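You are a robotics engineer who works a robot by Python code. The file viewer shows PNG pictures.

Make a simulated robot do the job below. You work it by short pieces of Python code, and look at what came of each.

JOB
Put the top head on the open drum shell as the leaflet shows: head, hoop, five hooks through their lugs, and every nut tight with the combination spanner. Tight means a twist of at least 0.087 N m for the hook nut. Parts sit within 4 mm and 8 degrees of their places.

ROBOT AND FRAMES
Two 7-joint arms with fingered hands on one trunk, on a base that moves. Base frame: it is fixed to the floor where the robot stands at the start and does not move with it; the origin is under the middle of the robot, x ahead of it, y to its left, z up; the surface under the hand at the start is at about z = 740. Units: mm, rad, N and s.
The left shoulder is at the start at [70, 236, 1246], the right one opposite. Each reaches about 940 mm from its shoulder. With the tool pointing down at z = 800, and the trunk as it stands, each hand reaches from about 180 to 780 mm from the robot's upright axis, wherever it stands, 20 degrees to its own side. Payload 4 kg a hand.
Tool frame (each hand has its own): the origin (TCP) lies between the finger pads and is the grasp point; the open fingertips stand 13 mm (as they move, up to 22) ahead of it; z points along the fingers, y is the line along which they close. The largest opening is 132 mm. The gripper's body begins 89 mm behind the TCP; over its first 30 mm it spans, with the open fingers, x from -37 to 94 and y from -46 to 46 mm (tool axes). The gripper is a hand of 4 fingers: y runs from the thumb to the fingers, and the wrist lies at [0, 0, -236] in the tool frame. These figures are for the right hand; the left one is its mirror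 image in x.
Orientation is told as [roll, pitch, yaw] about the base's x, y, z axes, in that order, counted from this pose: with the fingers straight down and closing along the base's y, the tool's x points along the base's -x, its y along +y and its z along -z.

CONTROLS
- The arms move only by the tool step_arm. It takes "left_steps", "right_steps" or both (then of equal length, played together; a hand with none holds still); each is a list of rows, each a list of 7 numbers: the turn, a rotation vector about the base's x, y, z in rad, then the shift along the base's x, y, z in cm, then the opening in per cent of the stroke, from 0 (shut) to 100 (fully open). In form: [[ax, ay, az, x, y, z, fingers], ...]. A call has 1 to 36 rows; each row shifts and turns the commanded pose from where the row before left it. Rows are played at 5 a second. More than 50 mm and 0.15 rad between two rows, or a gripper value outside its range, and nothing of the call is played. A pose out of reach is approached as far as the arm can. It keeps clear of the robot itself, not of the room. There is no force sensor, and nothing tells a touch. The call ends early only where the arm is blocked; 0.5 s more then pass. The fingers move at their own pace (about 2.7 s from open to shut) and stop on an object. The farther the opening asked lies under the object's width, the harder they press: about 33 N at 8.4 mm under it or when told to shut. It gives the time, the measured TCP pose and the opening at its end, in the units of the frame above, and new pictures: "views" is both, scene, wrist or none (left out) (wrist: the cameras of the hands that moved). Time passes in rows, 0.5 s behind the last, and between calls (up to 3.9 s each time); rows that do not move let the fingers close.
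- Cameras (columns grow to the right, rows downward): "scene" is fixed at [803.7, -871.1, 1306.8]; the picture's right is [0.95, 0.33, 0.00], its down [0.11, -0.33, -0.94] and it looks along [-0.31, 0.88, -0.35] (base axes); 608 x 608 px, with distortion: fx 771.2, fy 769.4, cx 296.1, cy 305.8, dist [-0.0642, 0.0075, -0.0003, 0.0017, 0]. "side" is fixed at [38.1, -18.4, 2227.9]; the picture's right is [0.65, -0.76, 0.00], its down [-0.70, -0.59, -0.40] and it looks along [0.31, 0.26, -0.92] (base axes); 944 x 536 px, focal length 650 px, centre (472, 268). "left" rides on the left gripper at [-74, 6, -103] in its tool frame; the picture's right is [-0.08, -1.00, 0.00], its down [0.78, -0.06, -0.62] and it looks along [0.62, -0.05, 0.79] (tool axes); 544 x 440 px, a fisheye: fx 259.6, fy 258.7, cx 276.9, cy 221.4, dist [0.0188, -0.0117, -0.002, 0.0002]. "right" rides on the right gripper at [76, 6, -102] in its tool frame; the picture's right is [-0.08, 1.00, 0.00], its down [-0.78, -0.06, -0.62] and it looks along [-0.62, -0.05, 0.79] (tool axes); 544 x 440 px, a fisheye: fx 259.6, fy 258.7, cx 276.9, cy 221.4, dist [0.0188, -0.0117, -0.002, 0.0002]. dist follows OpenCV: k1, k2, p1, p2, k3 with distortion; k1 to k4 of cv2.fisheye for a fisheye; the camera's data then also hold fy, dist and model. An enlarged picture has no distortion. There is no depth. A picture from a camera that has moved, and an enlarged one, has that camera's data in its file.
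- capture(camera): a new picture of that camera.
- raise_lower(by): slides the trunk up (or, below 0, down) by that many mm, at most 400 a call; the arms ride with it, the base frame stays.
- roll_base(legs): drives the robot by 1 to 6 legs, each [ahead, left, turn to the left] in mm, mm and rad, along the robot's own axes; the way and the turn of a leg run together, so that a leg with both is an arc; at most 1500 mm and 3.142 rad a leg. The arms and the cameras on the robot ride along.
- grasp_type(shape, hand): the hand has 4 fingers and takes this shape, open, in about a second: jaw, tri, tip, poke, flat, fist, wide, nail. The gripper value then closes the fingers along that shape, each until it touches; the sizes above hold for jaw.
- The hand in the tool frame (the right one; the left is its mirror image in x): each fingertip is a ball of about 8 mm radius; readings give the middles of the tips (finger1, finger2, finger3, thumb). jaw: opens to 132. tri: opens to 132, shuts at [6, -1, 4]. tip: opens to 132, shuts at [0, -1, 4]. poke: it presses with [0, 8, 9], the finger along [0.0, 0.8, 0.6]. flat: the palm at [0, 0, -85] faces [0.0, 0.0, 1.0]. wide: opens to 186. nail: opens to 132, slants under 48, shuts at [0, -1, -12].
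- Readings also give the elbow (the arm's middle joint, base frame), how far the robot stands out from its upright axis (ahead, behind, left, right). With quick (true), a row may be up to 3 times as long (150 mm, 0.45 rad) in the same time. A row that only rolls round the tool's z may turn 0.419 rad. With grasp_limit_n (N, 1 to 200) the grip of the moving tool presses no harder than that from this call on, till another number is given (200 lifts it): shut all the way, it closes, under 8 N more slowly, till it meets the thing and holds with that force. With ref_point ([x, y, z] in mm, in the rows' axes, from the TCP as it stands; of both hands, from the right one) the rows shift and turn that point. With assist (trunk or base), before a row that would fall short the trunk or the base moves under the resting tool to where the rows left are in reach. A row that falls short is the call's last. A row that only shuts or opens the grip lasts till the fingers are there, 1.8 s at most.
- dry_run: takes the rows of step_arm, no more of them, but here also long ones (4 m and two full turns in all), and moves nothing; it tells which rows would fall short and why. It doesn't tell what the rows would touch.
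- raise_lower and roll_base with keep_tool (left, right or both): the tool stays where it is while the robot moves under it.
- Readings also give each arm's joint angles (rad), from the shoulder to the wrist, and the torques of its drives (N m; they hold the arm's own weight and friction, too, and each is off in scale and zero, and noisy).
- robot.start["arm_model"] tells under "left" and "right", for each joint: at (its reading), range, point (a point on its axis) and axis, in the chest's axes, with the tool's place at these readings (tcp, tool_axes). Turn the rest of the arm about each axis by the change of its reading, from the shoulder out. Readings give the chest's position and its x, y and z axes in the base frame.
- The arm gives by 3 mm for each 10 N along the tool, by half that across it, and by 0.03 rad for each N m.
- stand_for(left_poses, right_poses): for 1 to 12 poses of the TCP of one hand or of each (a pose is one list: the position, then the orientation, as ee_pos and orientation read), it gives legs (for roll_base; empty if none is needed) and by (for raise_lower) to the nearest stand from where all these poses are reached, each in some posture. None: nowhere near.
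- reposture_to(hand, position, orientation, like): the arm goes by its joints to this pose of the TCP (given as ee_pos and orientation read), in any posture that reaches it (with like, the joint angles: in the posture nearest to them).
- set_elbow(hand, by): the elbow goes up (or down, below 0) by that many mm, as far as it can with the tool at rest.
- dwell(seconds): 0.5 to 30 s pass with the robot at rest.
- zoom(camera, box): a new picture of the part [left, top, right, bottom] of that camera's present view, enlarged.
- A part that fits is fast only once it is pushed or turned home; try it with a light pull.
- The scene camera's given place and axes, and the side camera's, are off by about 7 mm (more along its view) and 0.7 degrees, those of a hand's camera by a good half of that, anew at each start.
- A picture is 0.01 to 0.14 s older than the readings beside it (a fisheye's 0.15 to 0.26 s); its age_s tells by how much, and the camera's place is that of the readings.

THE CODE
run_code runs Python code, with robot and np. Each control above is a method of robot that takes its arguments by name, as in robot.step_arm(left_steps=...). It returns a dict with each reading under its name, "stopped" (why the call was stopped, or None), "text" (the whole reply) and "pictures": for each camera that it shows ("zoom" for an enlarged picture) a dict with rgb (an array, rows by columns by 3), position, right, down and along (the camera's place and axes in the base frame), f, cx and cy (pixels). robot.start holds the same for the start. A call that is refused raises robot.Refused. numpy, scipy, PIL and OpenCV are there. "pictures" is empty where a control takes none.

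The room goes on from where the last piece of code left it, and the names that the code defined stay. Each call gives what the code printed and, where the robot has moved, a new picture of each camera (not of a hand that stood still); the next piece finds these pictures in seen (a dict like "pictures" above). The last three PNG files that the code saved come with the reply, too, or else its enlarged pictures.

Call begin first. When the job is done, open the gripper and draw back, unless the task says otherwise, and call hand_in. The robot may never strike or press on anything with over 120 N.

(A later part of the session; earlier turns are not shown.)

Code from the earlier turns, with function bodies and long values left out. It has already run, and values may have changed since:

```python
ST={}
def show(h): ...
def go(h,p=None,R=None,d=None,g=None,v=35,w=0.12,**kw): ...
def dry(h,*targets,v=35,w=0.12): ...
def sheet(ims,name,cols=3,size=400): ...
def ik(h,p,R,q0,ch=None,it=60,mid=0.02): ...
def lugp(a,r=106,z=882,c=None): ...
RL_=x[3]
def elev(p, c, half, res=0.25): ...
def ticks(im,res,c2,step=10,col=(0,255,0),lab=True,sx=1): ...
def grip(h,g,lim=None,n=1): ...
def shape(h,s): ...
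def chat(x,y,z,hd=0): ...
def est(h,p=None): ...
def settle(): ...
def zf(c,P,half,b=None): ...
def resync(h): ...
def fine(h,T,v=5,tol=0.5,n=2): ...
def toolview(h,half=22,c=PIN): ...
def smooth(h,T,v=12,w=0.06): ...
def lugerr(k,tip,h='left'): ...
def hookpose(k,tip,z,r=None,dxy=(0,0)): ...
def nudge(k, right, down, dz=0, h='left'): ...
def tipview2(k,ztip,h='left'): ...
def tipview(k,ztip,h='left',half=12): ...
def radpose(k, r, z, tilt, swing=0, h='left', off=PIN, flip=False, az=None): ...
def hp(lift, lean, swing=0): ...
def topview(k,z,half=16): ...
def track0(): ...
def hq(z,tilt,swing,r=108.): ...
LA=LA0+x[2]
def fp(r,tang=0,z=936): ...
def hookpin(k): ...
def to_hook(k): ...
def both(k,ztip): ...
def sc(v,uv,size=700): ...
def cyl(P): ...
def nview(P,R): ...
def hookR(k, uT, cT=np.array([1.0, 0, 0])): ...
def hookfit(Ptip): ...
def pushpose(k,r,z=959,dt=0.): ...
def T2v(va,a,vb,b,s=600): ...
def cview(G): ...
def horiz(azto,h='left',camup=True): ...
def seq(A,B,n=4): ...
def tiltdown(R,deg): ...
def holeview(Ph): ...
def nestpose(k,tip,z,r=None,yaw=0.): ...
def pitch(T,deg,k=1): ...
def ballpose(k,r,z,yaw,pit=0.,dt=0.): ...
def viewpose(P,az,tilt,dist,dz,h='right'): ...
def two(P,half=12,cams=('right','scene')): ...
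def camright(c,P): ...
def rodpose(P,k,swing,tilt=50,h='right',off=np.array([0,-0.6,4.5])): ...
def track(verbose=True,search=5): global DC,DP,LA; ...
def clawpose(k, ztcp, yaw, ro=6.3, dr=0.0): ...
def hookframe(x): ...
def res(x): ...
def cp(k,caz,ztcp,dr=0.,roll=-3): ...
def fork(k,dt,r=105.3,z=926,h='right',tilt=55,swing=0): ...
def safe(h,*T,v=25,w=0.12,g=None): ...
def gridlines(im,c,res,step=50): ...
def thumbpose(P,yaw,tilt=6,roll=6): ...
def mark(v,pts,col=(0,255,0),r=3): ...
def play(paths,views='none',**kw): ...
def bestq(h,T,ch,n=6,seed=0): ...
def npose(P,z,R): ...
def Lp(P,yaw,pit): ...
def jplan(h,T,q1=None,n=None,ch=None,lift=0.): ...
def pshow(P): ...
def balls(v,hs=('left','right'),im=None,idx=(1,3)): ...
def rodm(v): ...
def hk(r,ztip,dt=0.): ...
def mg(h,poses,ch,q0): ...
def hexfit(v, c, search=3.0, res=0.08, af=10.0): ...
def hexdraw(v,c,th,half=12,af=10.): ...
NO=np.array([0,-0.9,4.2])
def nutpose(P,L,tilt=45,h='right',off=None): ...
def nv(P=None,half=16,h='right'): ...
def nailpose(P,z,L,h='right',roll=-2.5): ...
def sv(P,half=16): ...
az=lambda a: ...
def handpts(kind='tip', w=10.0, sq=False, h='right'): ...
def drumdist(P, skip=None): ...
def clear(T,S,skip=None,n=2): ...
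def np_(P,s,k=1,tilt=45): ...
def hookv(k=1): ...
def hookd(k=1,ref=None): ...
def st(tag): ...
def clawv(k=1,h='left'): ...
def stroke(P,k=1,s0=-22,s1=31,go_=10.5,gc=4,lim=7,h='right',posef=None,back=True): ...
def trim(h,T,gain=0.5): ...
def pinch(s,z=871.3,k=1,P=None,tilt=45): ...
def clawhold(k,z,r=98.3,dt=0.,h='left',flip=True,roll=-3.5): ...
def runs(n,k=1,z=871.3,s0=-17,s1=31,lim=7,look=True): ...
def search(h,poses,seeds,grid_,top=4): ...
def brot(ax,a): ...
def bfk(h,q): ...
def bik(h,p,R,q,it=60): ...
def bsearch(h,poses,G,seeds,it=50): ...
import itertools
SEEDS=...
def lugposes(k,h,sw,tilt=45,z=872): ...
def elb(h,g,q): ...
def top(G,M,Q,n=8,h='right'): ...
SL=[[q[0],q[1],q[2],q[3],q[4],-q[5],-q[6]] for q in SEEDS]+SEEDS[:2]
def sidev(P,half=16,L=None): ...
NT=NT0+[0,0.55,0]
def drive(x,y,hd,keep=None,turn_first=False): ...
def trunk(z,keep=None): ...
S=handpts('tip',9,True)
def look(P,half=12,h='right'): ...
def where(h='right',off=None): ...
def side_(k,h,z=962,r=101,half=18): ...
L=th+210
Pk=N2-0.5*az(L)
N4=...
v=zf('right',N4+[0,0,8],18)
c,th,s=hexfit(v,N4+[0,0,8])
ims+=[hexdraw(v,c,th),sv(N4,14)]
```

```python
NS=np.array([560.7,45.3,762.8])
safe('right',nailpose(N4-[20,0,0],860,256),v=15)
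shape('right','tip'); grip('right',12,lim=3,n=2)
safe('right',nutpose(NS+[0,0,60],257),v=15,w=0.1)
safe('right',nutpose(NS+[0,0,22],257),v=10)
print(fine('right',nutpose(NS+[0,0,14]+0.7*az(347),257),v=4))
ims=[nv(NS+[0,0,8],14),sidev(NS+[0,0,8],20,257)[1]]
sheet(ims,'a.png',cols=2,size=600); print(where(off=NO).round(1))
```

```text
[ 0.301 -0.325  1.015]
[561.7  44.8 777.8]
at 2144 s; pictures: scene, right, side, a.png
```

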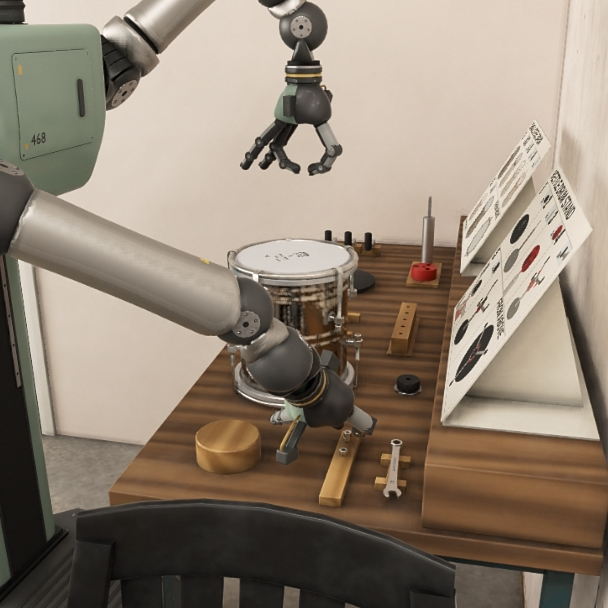

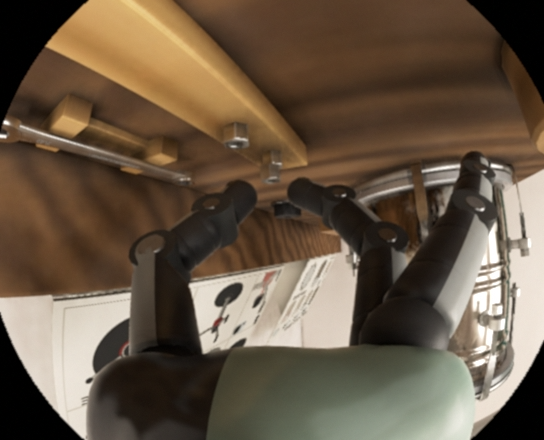

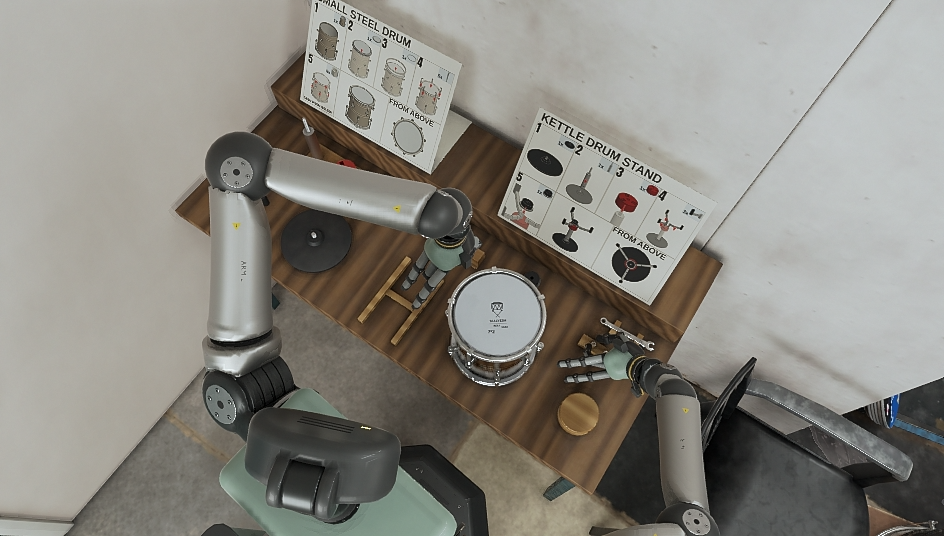

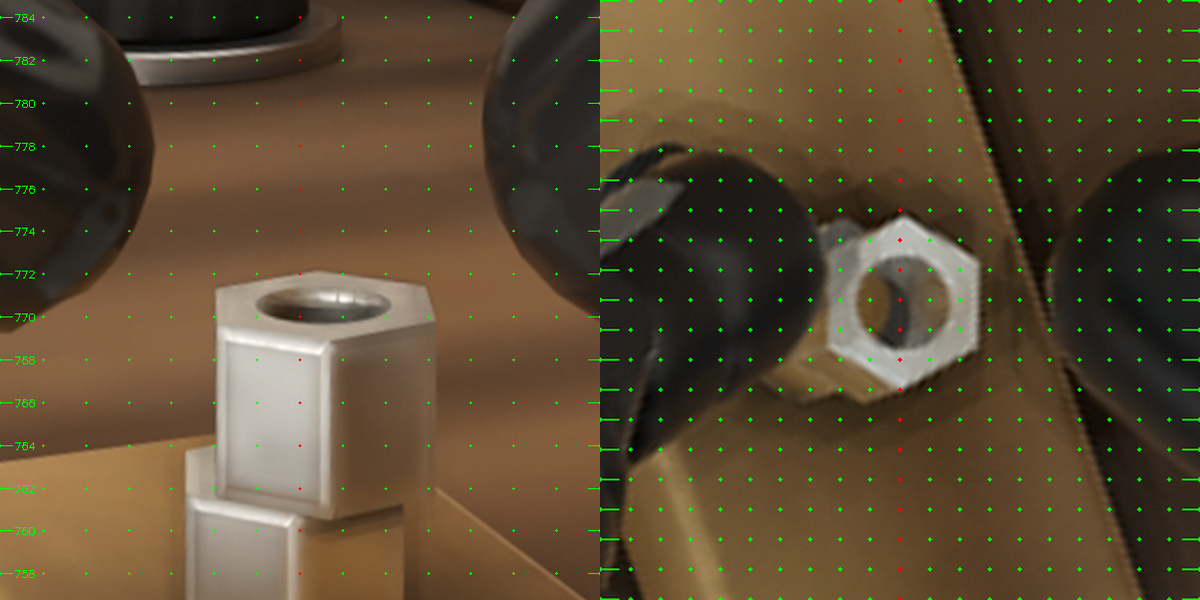

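```python
go('right',d=0.35*az(347)+0.7*az(257),v=1)
go('right',d=[0,0,-12.0],v=2.5); print(where(off=NO).round(1))
sheet([nv(NS+[0,0,4],14),sidev(NS+[0,0,4],20,257)[1]],'a.png',cols=2,size=600)
```

```text
[561.8  45.5 764.7]
at 2147 s; pictures: scene, right, side, a.png
```

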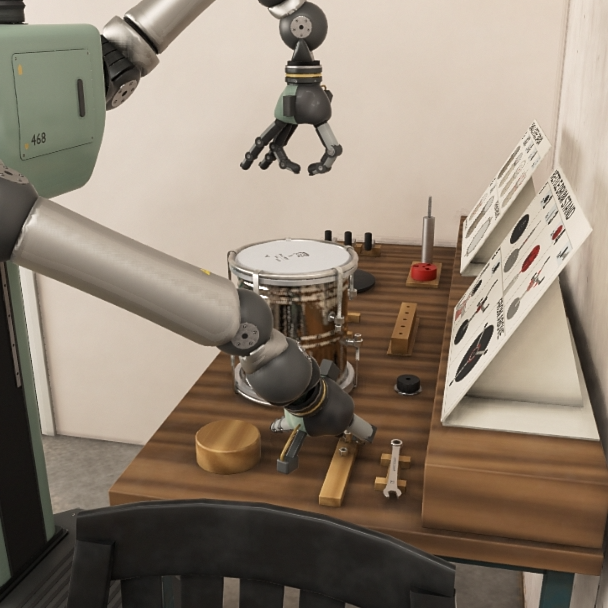

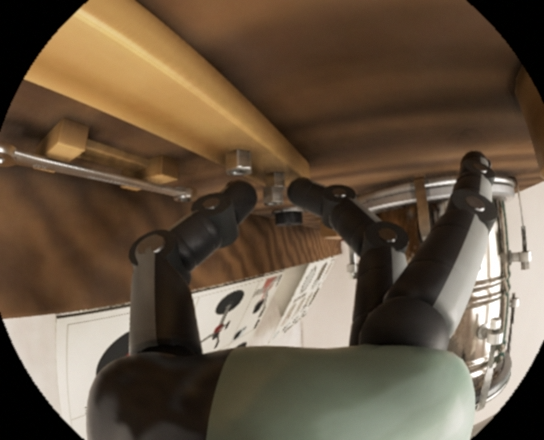

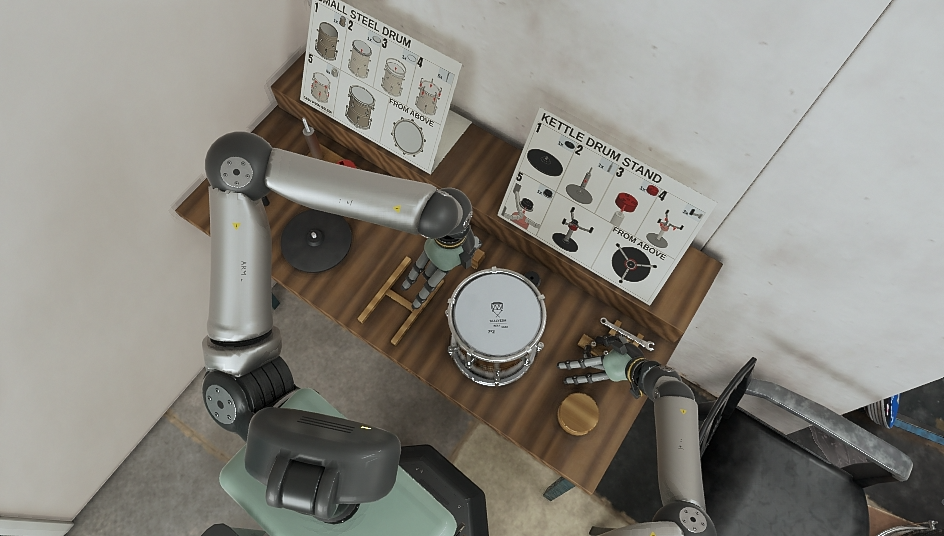

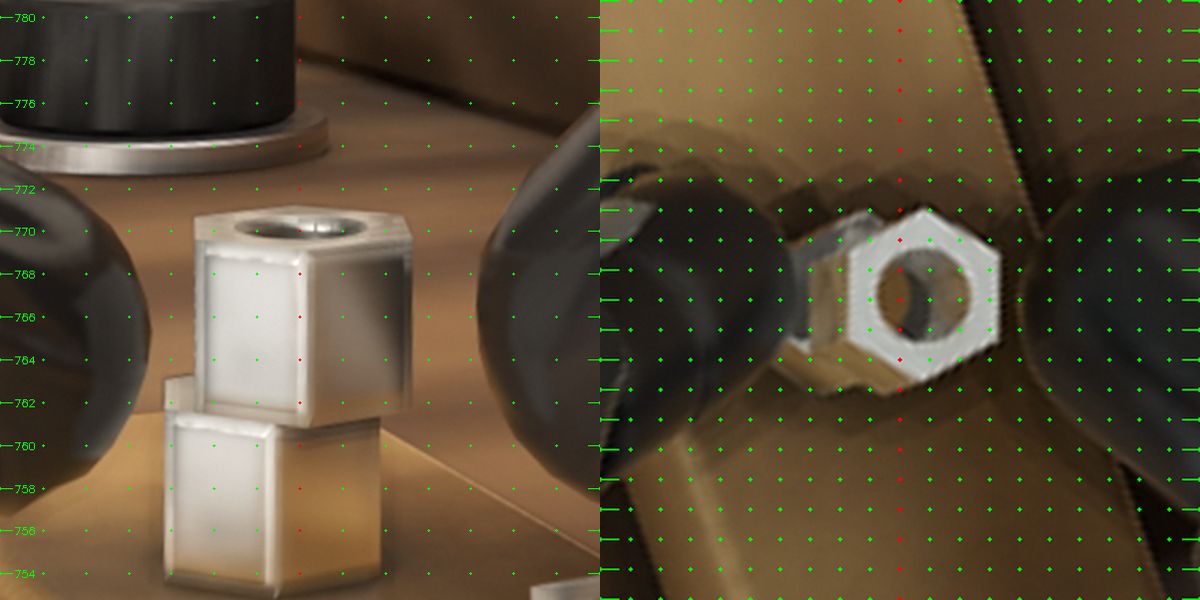

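```python
go('right',d=-0.3*az(347)+[0,0,0.2],v=0.5)
grip('right',4,lim=3,n=4); settle(); print(ST['right_fingertips'],ST['right_grip_width'])
ims=[nv(NS+[0,0,4],14),sidev(NS+[0,0,4],20,257)[1]]
go('right',d=[0,0,6],v=1.5); go('right',d=[0,0,14],v=5); settle(); print(ST['right_fingertips'],ST['right_grip_width'])
P=where(); ims+=[nv(P,14),sidev(P,20,257)[1]]; print(P)
sheet(ims,'a.png',cols=2,size=500)
G=[g for g in itertools.product([-260,-200,-140],[150,250,350,450],[1200,1250,1300,1350],[-15,0])]
M,Q=bsearch('right',lugposes(0,'right',(-17,5,25)),G,SEEDS)
M2,Q2=bsearch('left',[clawhold(0,962)],G,SL)
for i in np.argsort(-np.minimum(M,M2))[:10]: print(G[i],round(M[i],2),round(M2[i],2),Q[i][0].round(2),Q2[i][0].round(2),*elb('right',G[i],Q[i][0]),*elb('left',G[i],Q2[i][0]))
```

```text
[[22.9, 91.2, -2.8], [-0.1, 10.7, 4.9], [-23.6, 91.4, -3.4], [0.0, -13.6, 3.7]] 7.0
[[22.9, 91.2, -2.8], [-0.1, 10.7, 4.9], [-23.6, 91.4, -3.4], [0.0, -13.6, 3.7]] 7.0
[560.884  45.03  790.045]
(-140, 350, 1350, -15) 0.47 0.39 [ 0.86  0.43 -1.98  1.95  0.83 -1.42 -0.52] [ 1.8   0.02 -2.12  1.62 -1.07  0.22 -1.18] [  70.  -71. 1128.] [  96.  189. 1023.] [ 314.  450. 1413.] [ 304.  205. 1275.]
(-140, 250, 1350, -15) 0.45 0.39 [ 0.85  0.2  -1.86  1.83  0.12 -1.56  0.1 ] [ 1.82  0.29 -2.15  1.9  -1.07  0.1  -1.21] [ 104. -101. 1117.] [ 134.  171. 1048.] [ 330.  443. 1421.] [ 313.  202. 1276.]
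(-200, 350, 1250, -15) 0.43 0.38 [ 0.56  0.36 -1.03  2.02 -0.78 -1.55  0.22] [ 2.01  0.02 -2.16  1.52 -1.08  0.49 -1.3 ] [-31. -38. 976.] [ 140.  172. 1056.] [ 234.  458. 1385.] [ 284.  206. 1268.]
(-200, 150, 1350, 0) 0.39 0.38 [ 0.77  0.15 -1.59  1.63 -0.16 -1.61  0.3 ] [ 1.8   0.19 -2.15  1.62 -1.08  0.19 -1.62] [ 112. -104. 1100.] [ 148.  172. 1056.] [ 211.  425. 1412.] [ 306.  198. 1275.]
(-200, 350, 1300, -15) 0.51 0.38 [ 0.77  0.44 -1.39  1.93 -0.57 -1.43  0.35] [ 1.89  0.02 -2.15  1.48 -1.09  0.39 -1.32] [   2.  -71. 1070.] [ 140.  175. 1069.] [ 247.  454. 1395.] [ 291.  204. 1271.]
(-200, 250, 1350, -15) 0.56 0.38 [ 0.78  0.17 -1.7   1.68  0.25 -1.45 -0.18] [ 1.8   0.29 -2.16  1.7  -1.09  0.17 -1.39] [  33.  -87. 1101.] [ 113.  177. 1039.] [ 271.  444. 1413.] [ 307.  201. 1275.]
(-200, 250, 1300, -15) 0.46 0.38 [ 0.77  0.19 -1.49  1.79 -0.29 -1.55  0.16] [ 1.93  0.29 -2.17  1.76 -1.09  0.27 -1.36] [  34.  -91. 1053.] [ 136.  171. 1052.] [ 261.  449. 1406.] [ 300.  202. 1274.]
(-200, 350, 1350, -15) 0.62 0.37 [ 0.82  0.44 -1.65  1.84  0.   -1.34  0.01] [ 1.77  0.01 -2.14  1.42 -1.09  0.29 -1.36] [   5.  -73. 1125.] [ 117.  176. 1055.] [ 255.  449. 1403.] [ 298.  203. 1273.]
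(-260, 250, 1350, -15) 0.51 0.36 [ 0.75  0.11 -1.53  1.5   0.12 -1.33 -0.21] [ 1.77  0.26 -2.17  1.46 -1.11  0.25 -1.57] [ -25.  -65. 1096.] [ 106.  180. 1044.] [ 213.  433. 1402.] [ 301.  198. 1274.]
(-260, 150, 1350, 0) 0.51 0.36 [ 0.8   0.11 -1.49  1.47 -0.29 -1.49  0.33] [ 1.75  0.12 -2.17  1.35 -1.11  0.29 -1.79] [  63.  -93. 1109.] [ 143.  174. 1065.] [ 155.  401. 1398.] [ 299.  193. 1273.]
at 2151 s; pictures: scene, right, side, a.png
```

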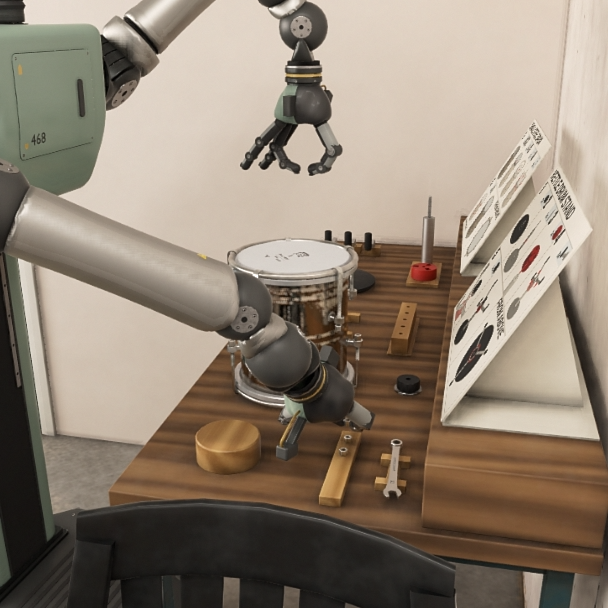

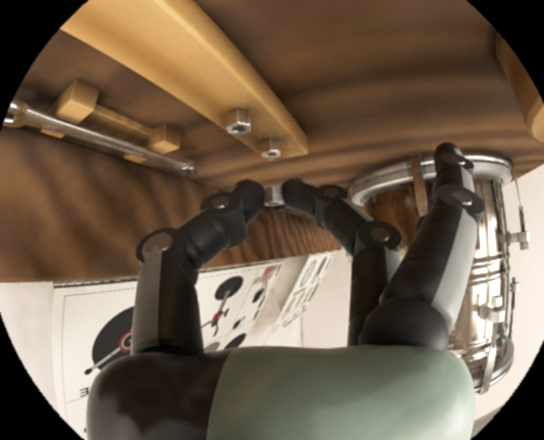

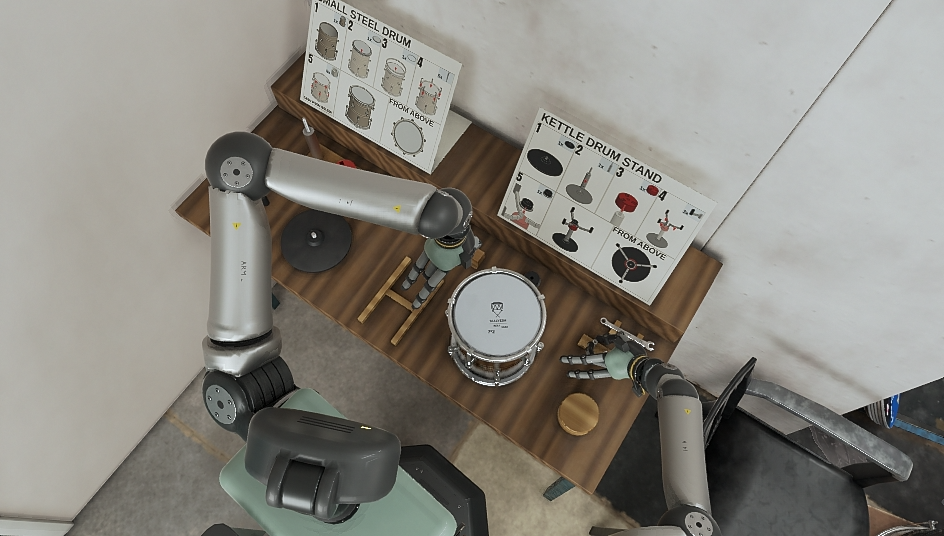

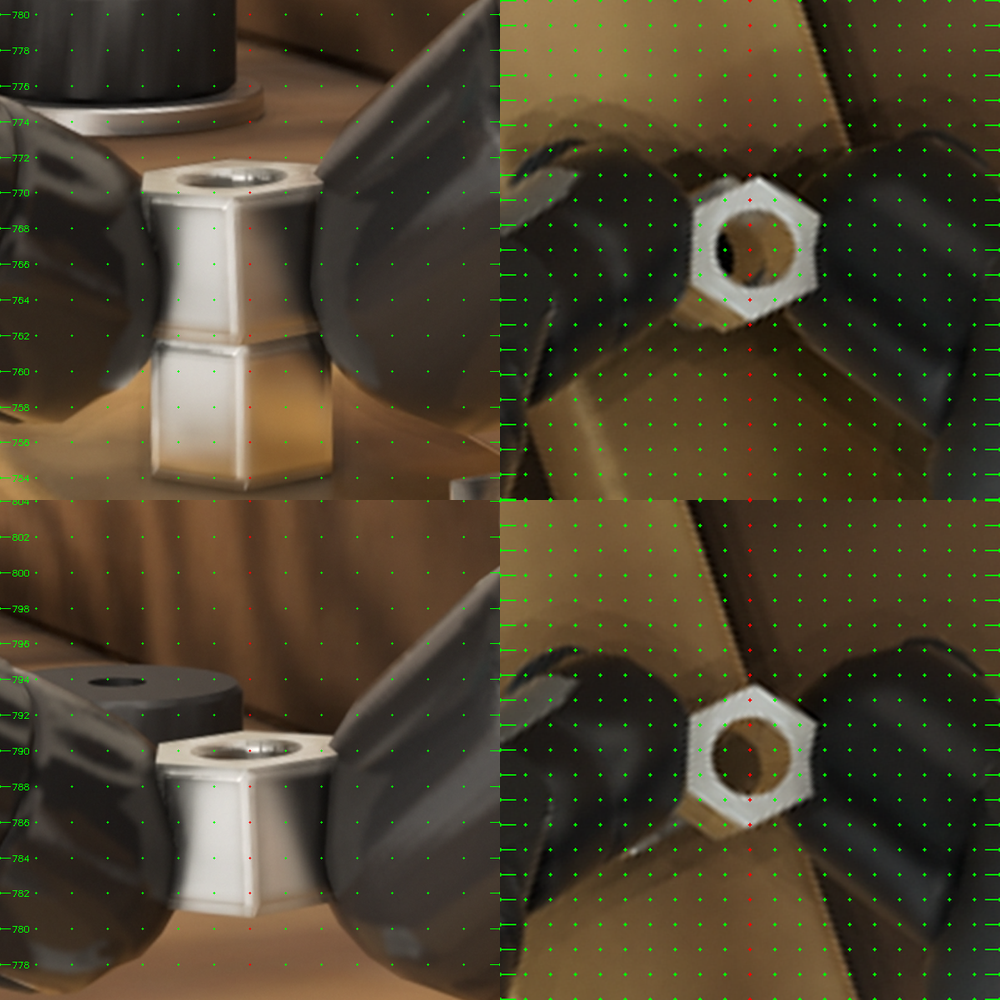

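```python
go('right',d=[0,0,40],v=10)
Tw=nutpose([370,25,900.],243,off=NT)
q=np.array(ST['right_joint angles'])
for g in [(-88,164,1229,0),(-88,164,1335,0),(-200,350,1335,0),(-200,350,1335,-15)]:
    q,e,m=ik('right',*Tw,q,chat(*g),it=80); print(g,q.round(2),round(e,1),round(m,2))
safe('right',nutpose([500,30,890.],255,off=NT),Tw,v=15,w=0.06)
trunk(1335,'right'); drive(-200,350,-15,'right'); show('right'); show('left')
R0_=lugp(LA[0],RL_,872.5); print(R0_)
W=[nutpose(lugp(225,200,885),222,off=NT),np_(R0_+55*az(186)+[0,0,-8],0,0),np_(R0_+20*az(171)+[0,0,-8],-15,0),np_(R0_+[0,0,-4],-15,0),np_(R0_,25,0)]
print(dry('right',*W))
for T in W: print(clear(T,S,skip=0,n=2))
```

```text
(-88, 164, 1229, 0) [ 1.05  1.28 -1.39  2.26 -0.63 -0.11 -0.33] 0.0 0.26
(-88, 164, 1335, 0) [ 0.73  1.17 -1.33  2.06 -0.47 -0.14 -0.6 ] 0.0 0.46
(-200, 350, 1335, 0) [ 0.86  1.17 -1.24  1.46 -0.71  0.39 -0.85] 0.0 0.76
(-200, 350, 1335, -15) [ 1.1   0.75 -1.4   1.18 -0.86  0.41 -0.96] 0.0 0.6
trunk None [-82.3, 160.1, 1333.8]
base None [-204.7, 351.8, -0.265] [-196.5, 348.4, 1332.5] {}
right pos [369.5  23.3 898. ] ori [ -0.229 -45.321  62.853] w 7.0 err [-0.306  0.326 -0.505] [0. 0. 0.] q [ 1.333  0.775 -1.847  1.281 -0.515  0.52  -0.691]
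left pos [ 312.7  389.4 1173.4] ori [ 0.057 -0.286 62.853] w 16.1 err [ 0.032 -0.793 -0.079] [0. 0. 0.] q [ 2.426  0.522 -2.225  1.976 -1.138  0.592 -0.443]
[310.201 216.915 872.5  ]
every row is in reach
right fingertips at the last pose, as now bent (base frame): [[244.0, 284.0, 856.0], [304.0, 227.0, 867.0], [271.0, 301.0, 889.0], [316.0, 206.0, 868.0]]
[(84.7, 'low0', 31), (89.3, 'hook0', 46)]
[(57.0, 'hook0', 0), (62.2, 'bead', 31)]
[(24.0, 'bead', 31), (26.5, 'shell', 31)]
[(4.3, 'bead', 31), (6.8, 'shell', 31)]
[(1.2, 'bead', 30), (3.7, 'shell', 30)]
at 2168 s; pictures: scene, right, left, side
```

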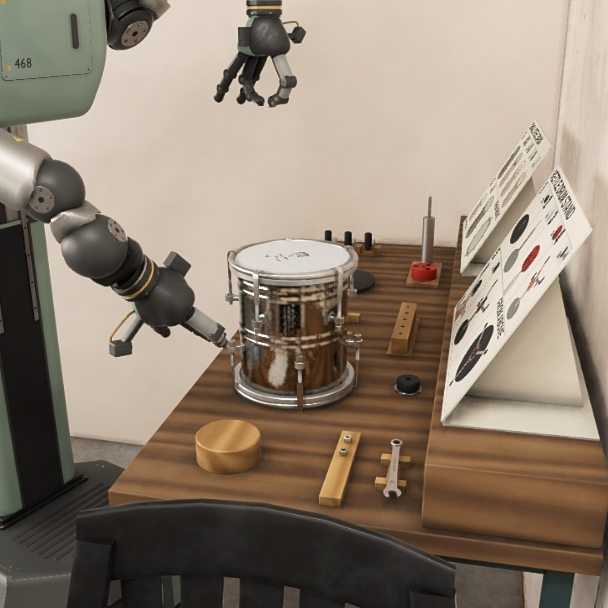

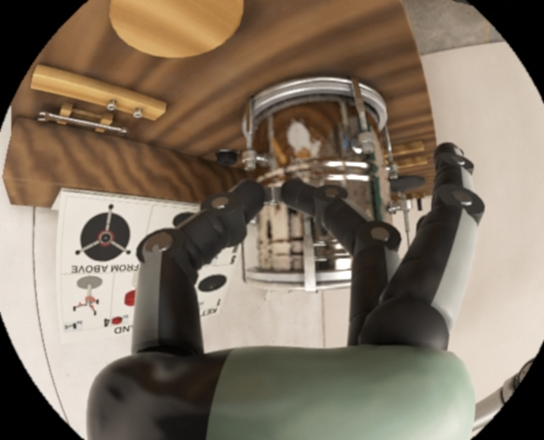

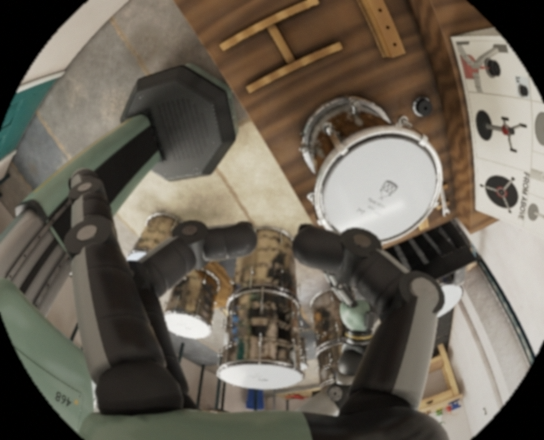

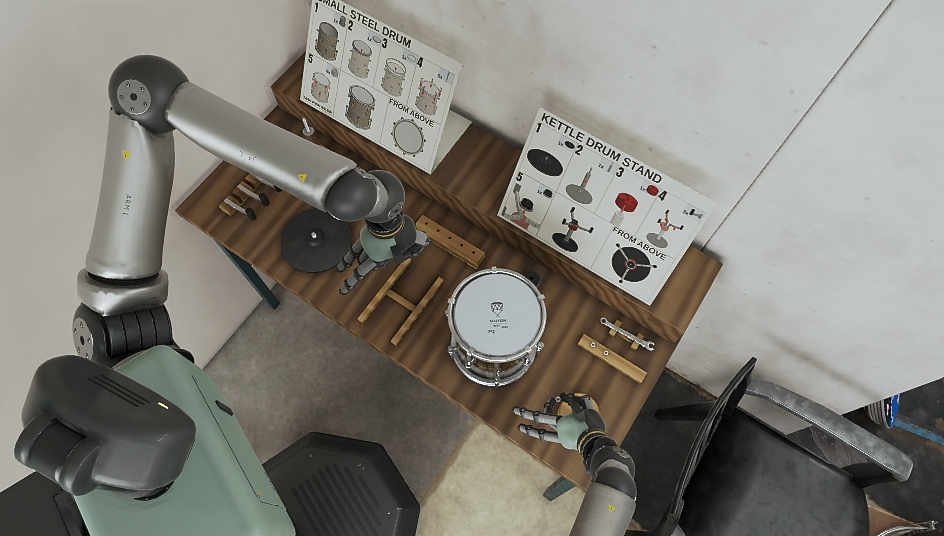

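```python
safe('right',*W[:3],v=15,w=0.07); show('right')
print(dry('left',clawhold(0,1040),clawhold(0,962)))
grip('left',14,lim=7,n=1)
safe('left',clawhold(0,1040),v=25); safe('left',clawhold(0,975),v=12); show('left')
ims=[clawv(0),look(R0_+[0,0,3],16),zf('scene',R0_,25),hookv(0)]
sheet(ims,'a.png',cols=2,size=500)
```

```text
right pos [286.2 221.8 861.8] ori [ -0.286 -45.034  -8.422] w 7.0 err [-1.331  1.218 -0.419] [-0.205 -0.004 -0.103] q [ 0.829  0.469 -1.728  1.909  0.19  -1.36  -0.131]
every row is in reach
left fingertips at the last pose, as now bent (base frame): [[330.0, 315.0, 973.0], [316.0, 234.0, 973.0], [284.0, 317.0, 979.0], [320.0, 201.0, 973.0]]
left pos [317.9 217.7 974.5] ori [3.438 0.057 6.589] w 18.9 err [-0.494 -1.535 -0.5  ] [-0.068  0.05   0.111] q [ 1.923 -0.023 -2.264  1.501 -0.951  0.412 -1.25 ]
at 2180 s; pictures: scene, right, left, side, a.png
```

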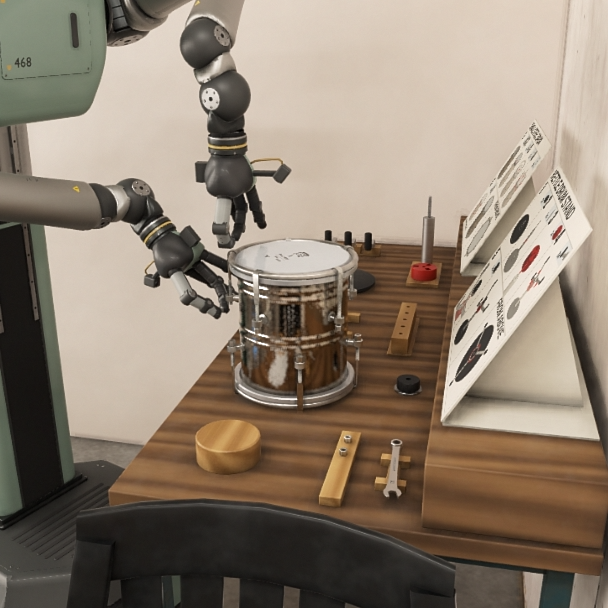

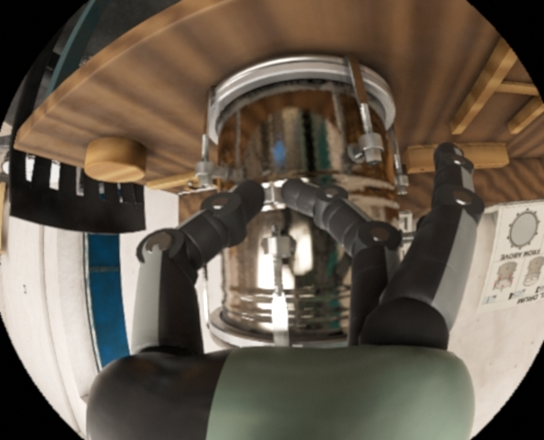

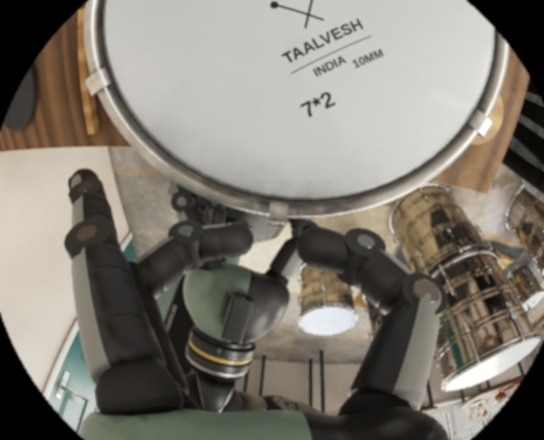

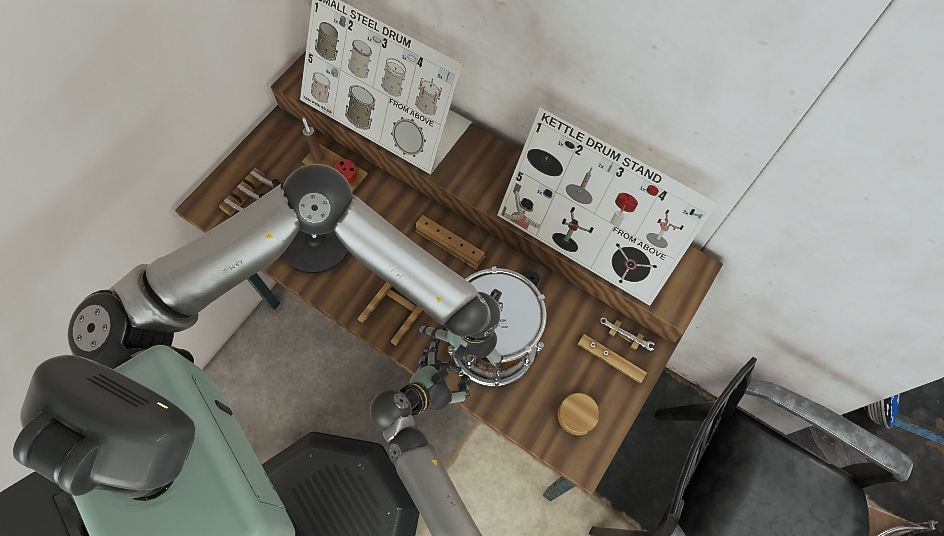

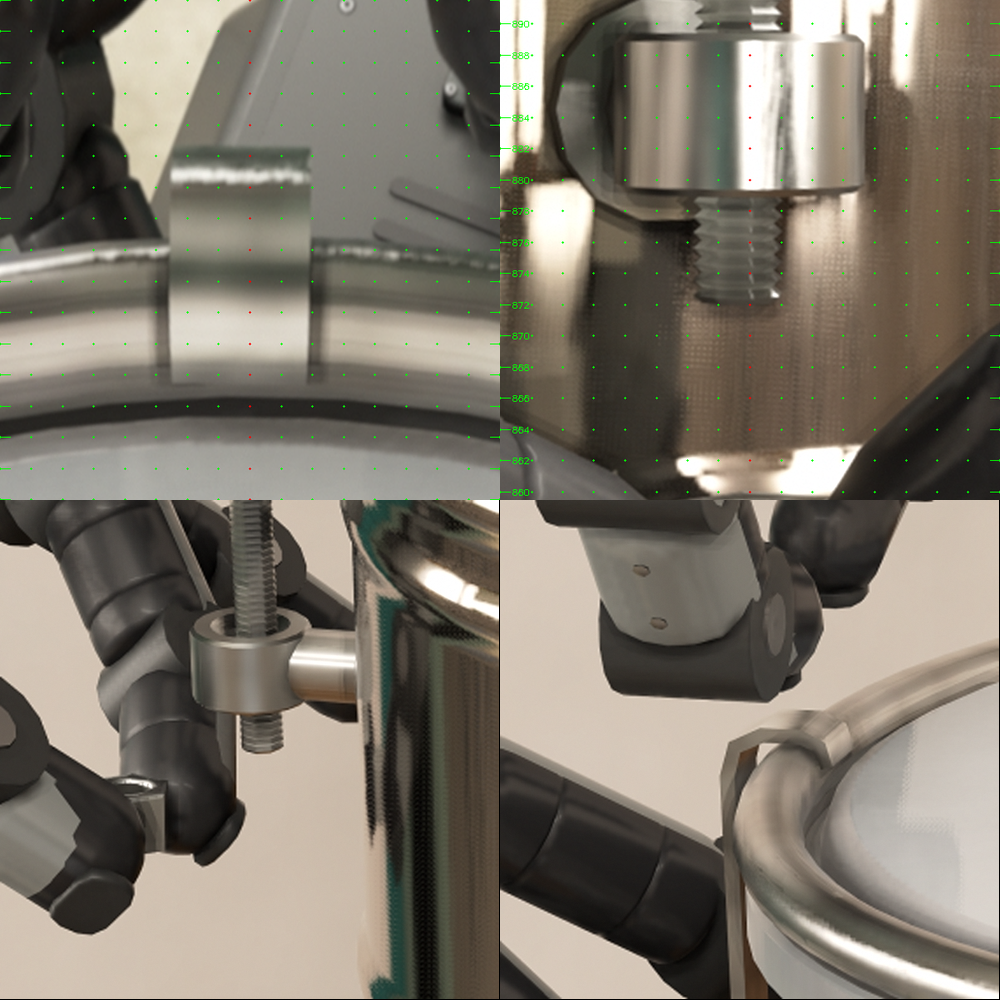

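```python
print(fine('left',clawhold(0,962,dt=0.3,r=98.0),v=2))
grip('left',0,lim=7,n=3); print(ST['left_fingertips'][1],ST['left_fingertips'][3])
def looks(P,half=10): return ticks(elev(zf('scene',P,half+6),P,half,half/300),half/300,P[2],1 if half<=10 else 2)
Pc=R0_+np.array([0,0,-4.5])-1.0*az(186.5)-0.5*az(261)
go('right',*np_(Pc,-15,0),v=3); print(where().round(1),Pc)
sheet([clawv(0),look(R0_,10),looks(R0_,10)],'a.png',cols=3,size=500)
```

```text
[-0.377 -0.03   0.072]
[0.4, 9.0, -10.7] [-0.1, -11.7, -11.7]
[310.3 216.9 867.5] [311.273 217.522 868.   ]
at 2189 s; pictures: scene, right, left, side, a.png
```

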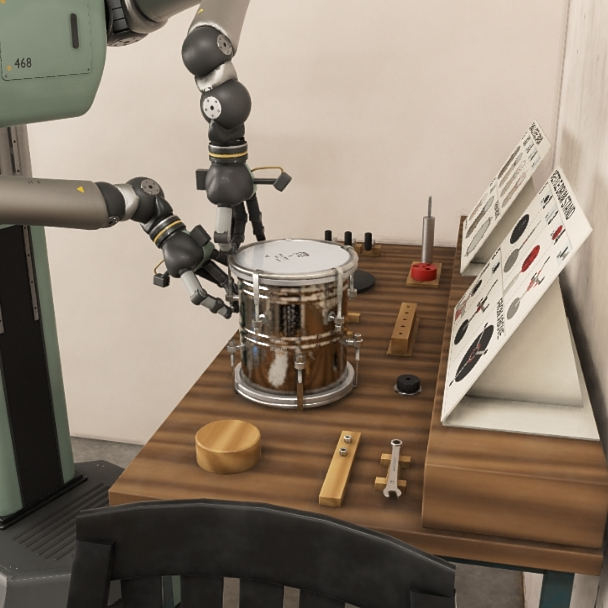

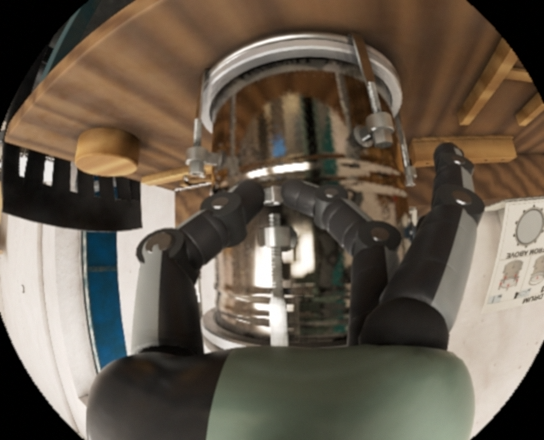

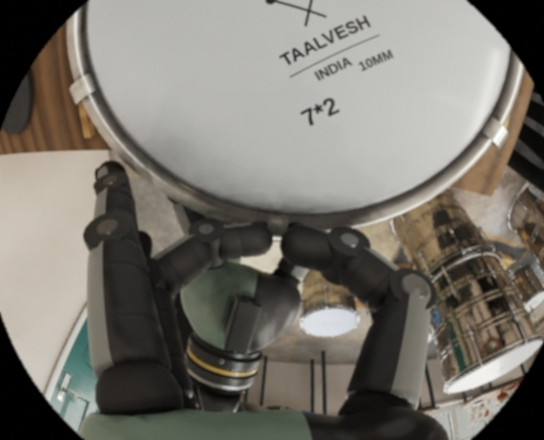

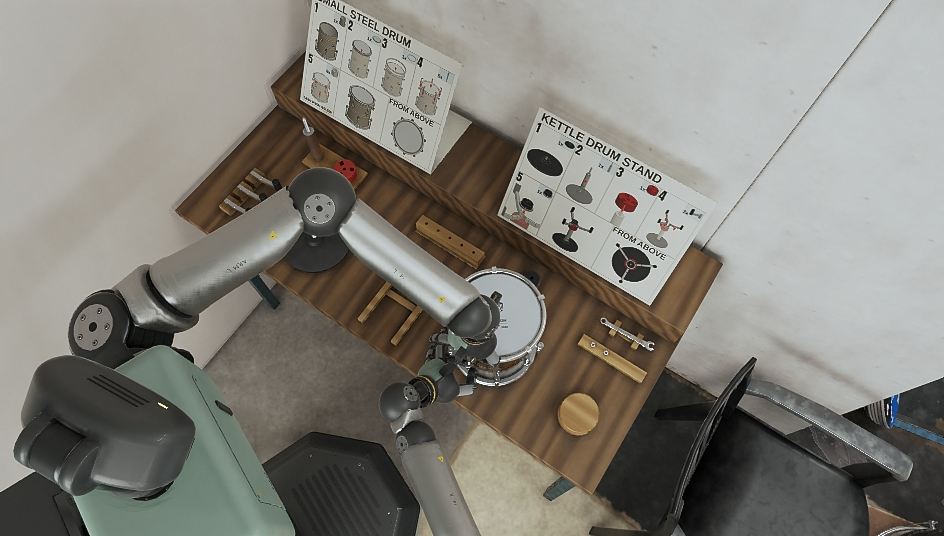

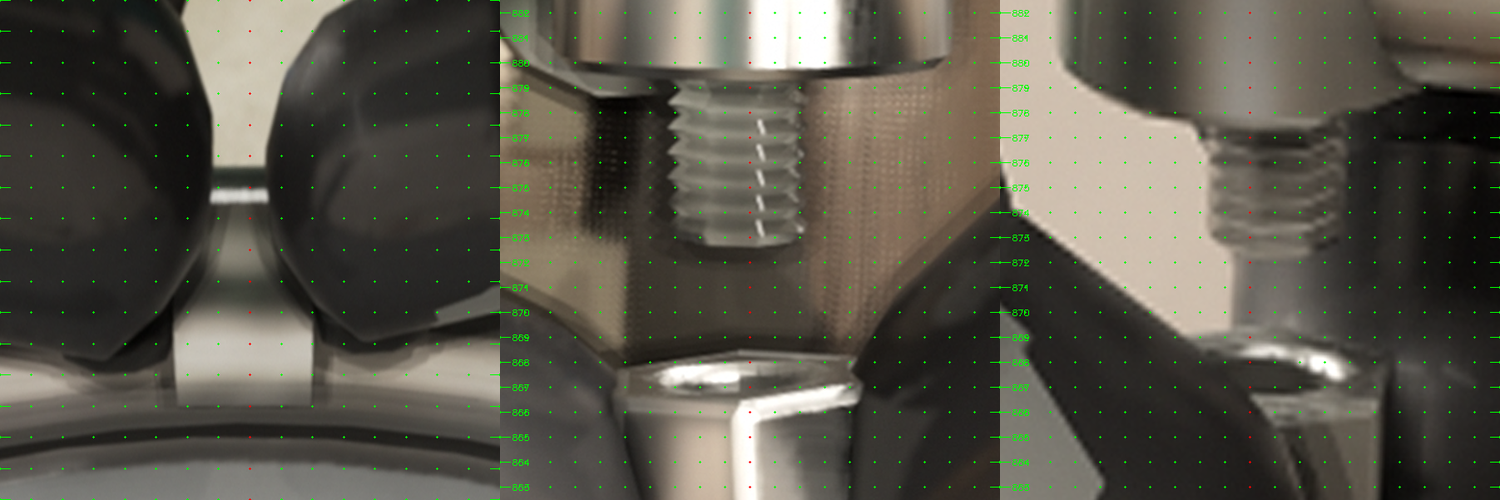

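```python
ims=[]
for dz in (3.5,2.0):
    Pc=Pc+[0,0,dz]; go('right',*np_(Pc,-15,0),v=0.7); print(where().round(1),ST['right_fingertips'][1],ST['right_fingertips'][3]); ims+=[look(R0_+[0,0,2],10),looks(R0_+[0,0,2],10)]
sheet(ims,'a.png',cols=2,size=450); print(Pc)
```

```text
[309.8 217.6 871.3] [-0.1, 10.7, 4.9] [0.0, -13.6, 3.7]
[310.  217.5 873.3] [-0.1, 10.7, 4.9] [0.0, -13.6, 3.7]
[311.273 217.522 873.5  ]
at 2192 s; pictures: scene, right, side, a.png
```

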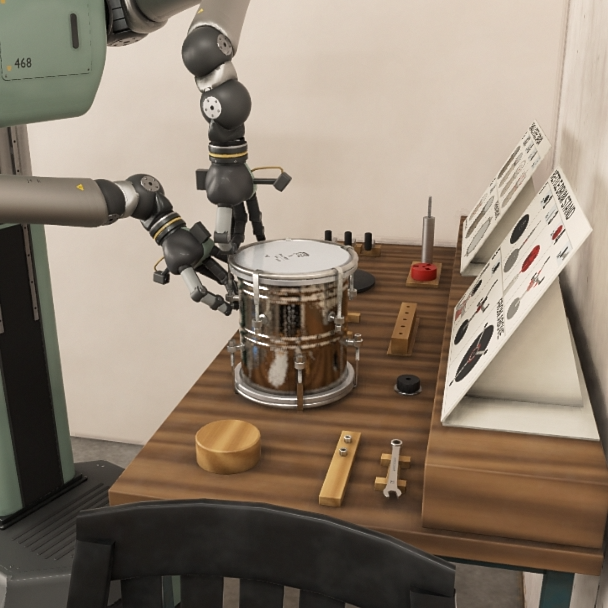

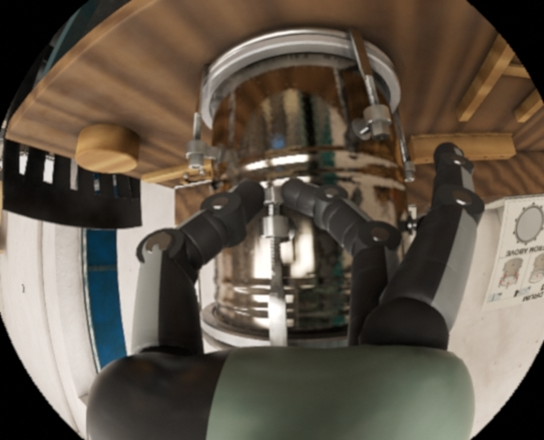

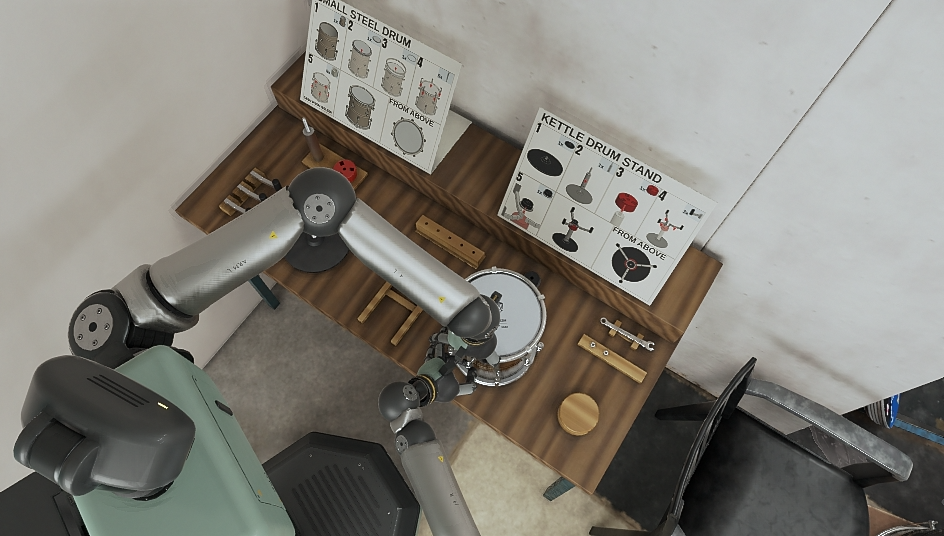

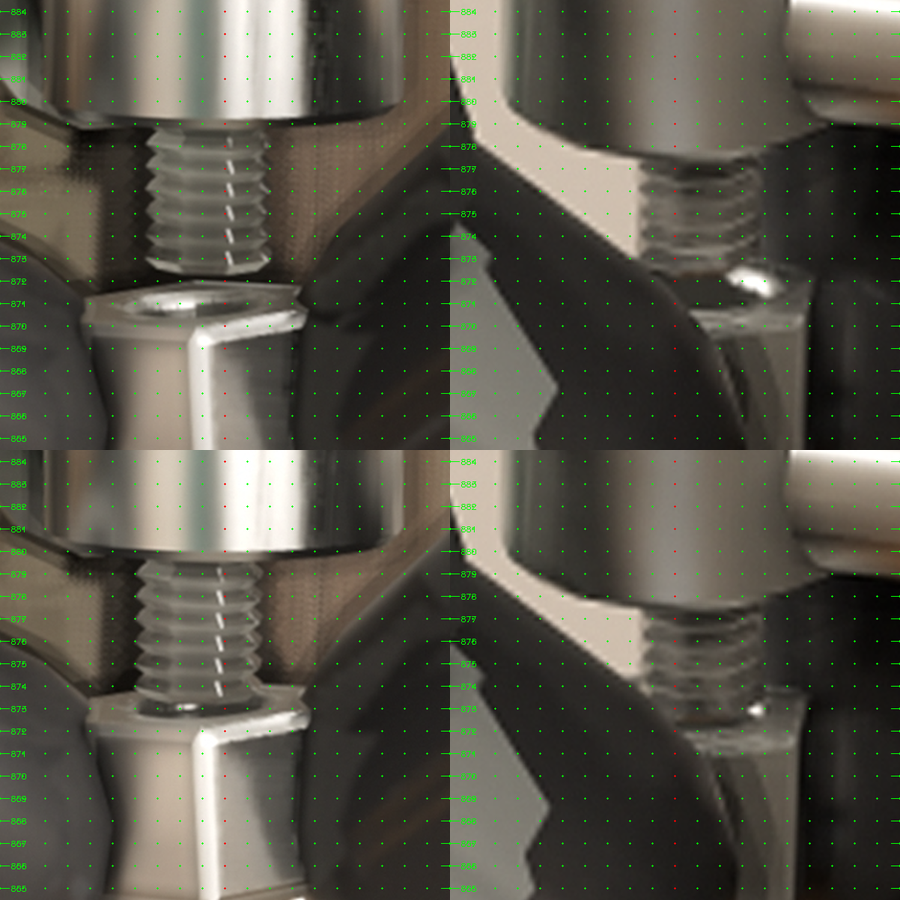

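```python
ims=[]
for dz in (1.2,1.0,0.9):
    Pc=Pc+[0,0,dz]; go('right',*np_(Pc,-15,0),v=0.5); print(where().round(1),ST['right_fingertips'][1],ST['right_fingertips'][3]); ims+=[look(R0_+[0,0,2],10)]
sheet(ims,'a.png',cols=3,size=500); print(Pc)
```

```text
[309.6 217.7 874.2] [-0.1, 10.7, 4.9] [0.0, -13.6, 3.7]
[310.1 217.1 874.9] [-0.1, 10.7, 4.9] [0.0, -13.6, 3.7]
[310.6 218.1 875.9] [-0.1, 10.7, 4.9] [0.4, -12.6, 4.2]
[311.273 217.522 876.6  ]
at 2196 s; pictures: scene, side, a.png
```

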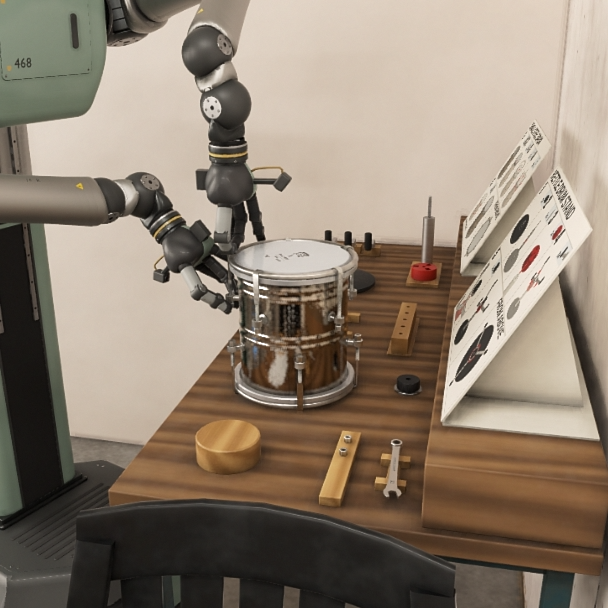

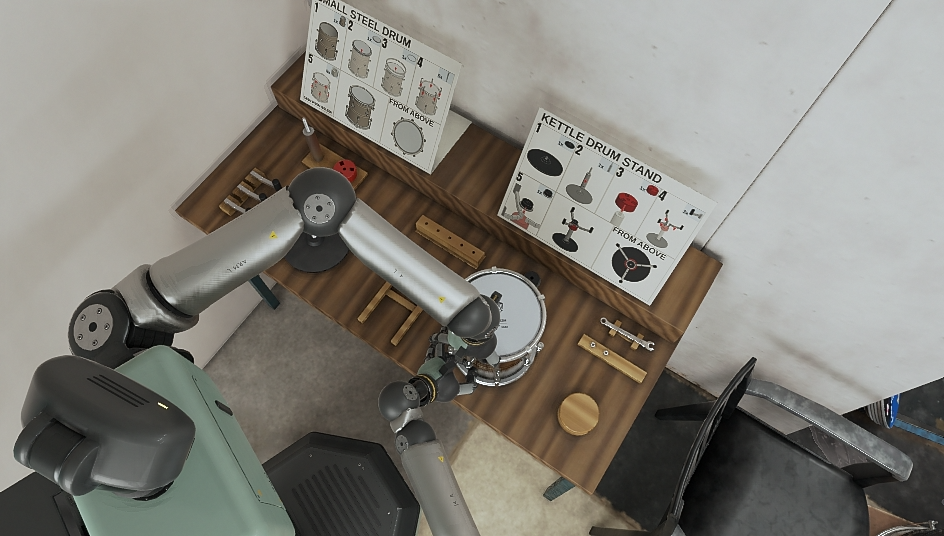

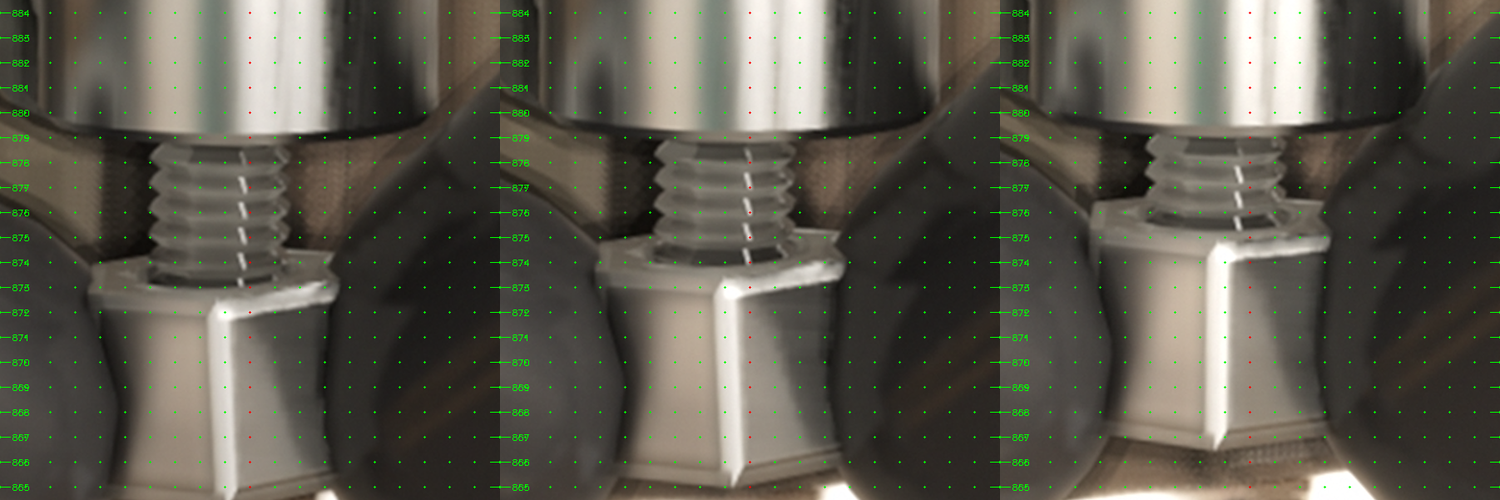

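```python
ims=[]
for s in (4,23):
    go('right',*np_(Pc,s,0),v=3,w=0.05); print(where().round(1),ST['right_fingertips'][1],ST['right_fingertips'][3]); ims.append(look(R0_+[0,0,2],10))
for dz in (-2.2,):
    go('right',*np_(Pc+[0,0,dz],23,0),v=0.5); print(where().round(1),ST['right_fingertips'][1],ST['right_fingertips'][3]); ims.append(look(R0_+[0,0,2],10))
ims.append(clawv(0))
sheet(ims,'a.png',cols=2,size=450)
```

```text
[310.3 218.2 875.9] [-0.1, 10.7, 4.9] [0.4, -12.6, 4.2]
[309.8 218.8 876.3] [-0.1, 10.7, 4.9] [0.4, -12.6, 4.2]
[310.3 218.4 876. ] [-0.1, 10.7, 4.9] [0.4, -12.6, 4.2]
at 2202 s; pictures: scene, right, side, a.png
```

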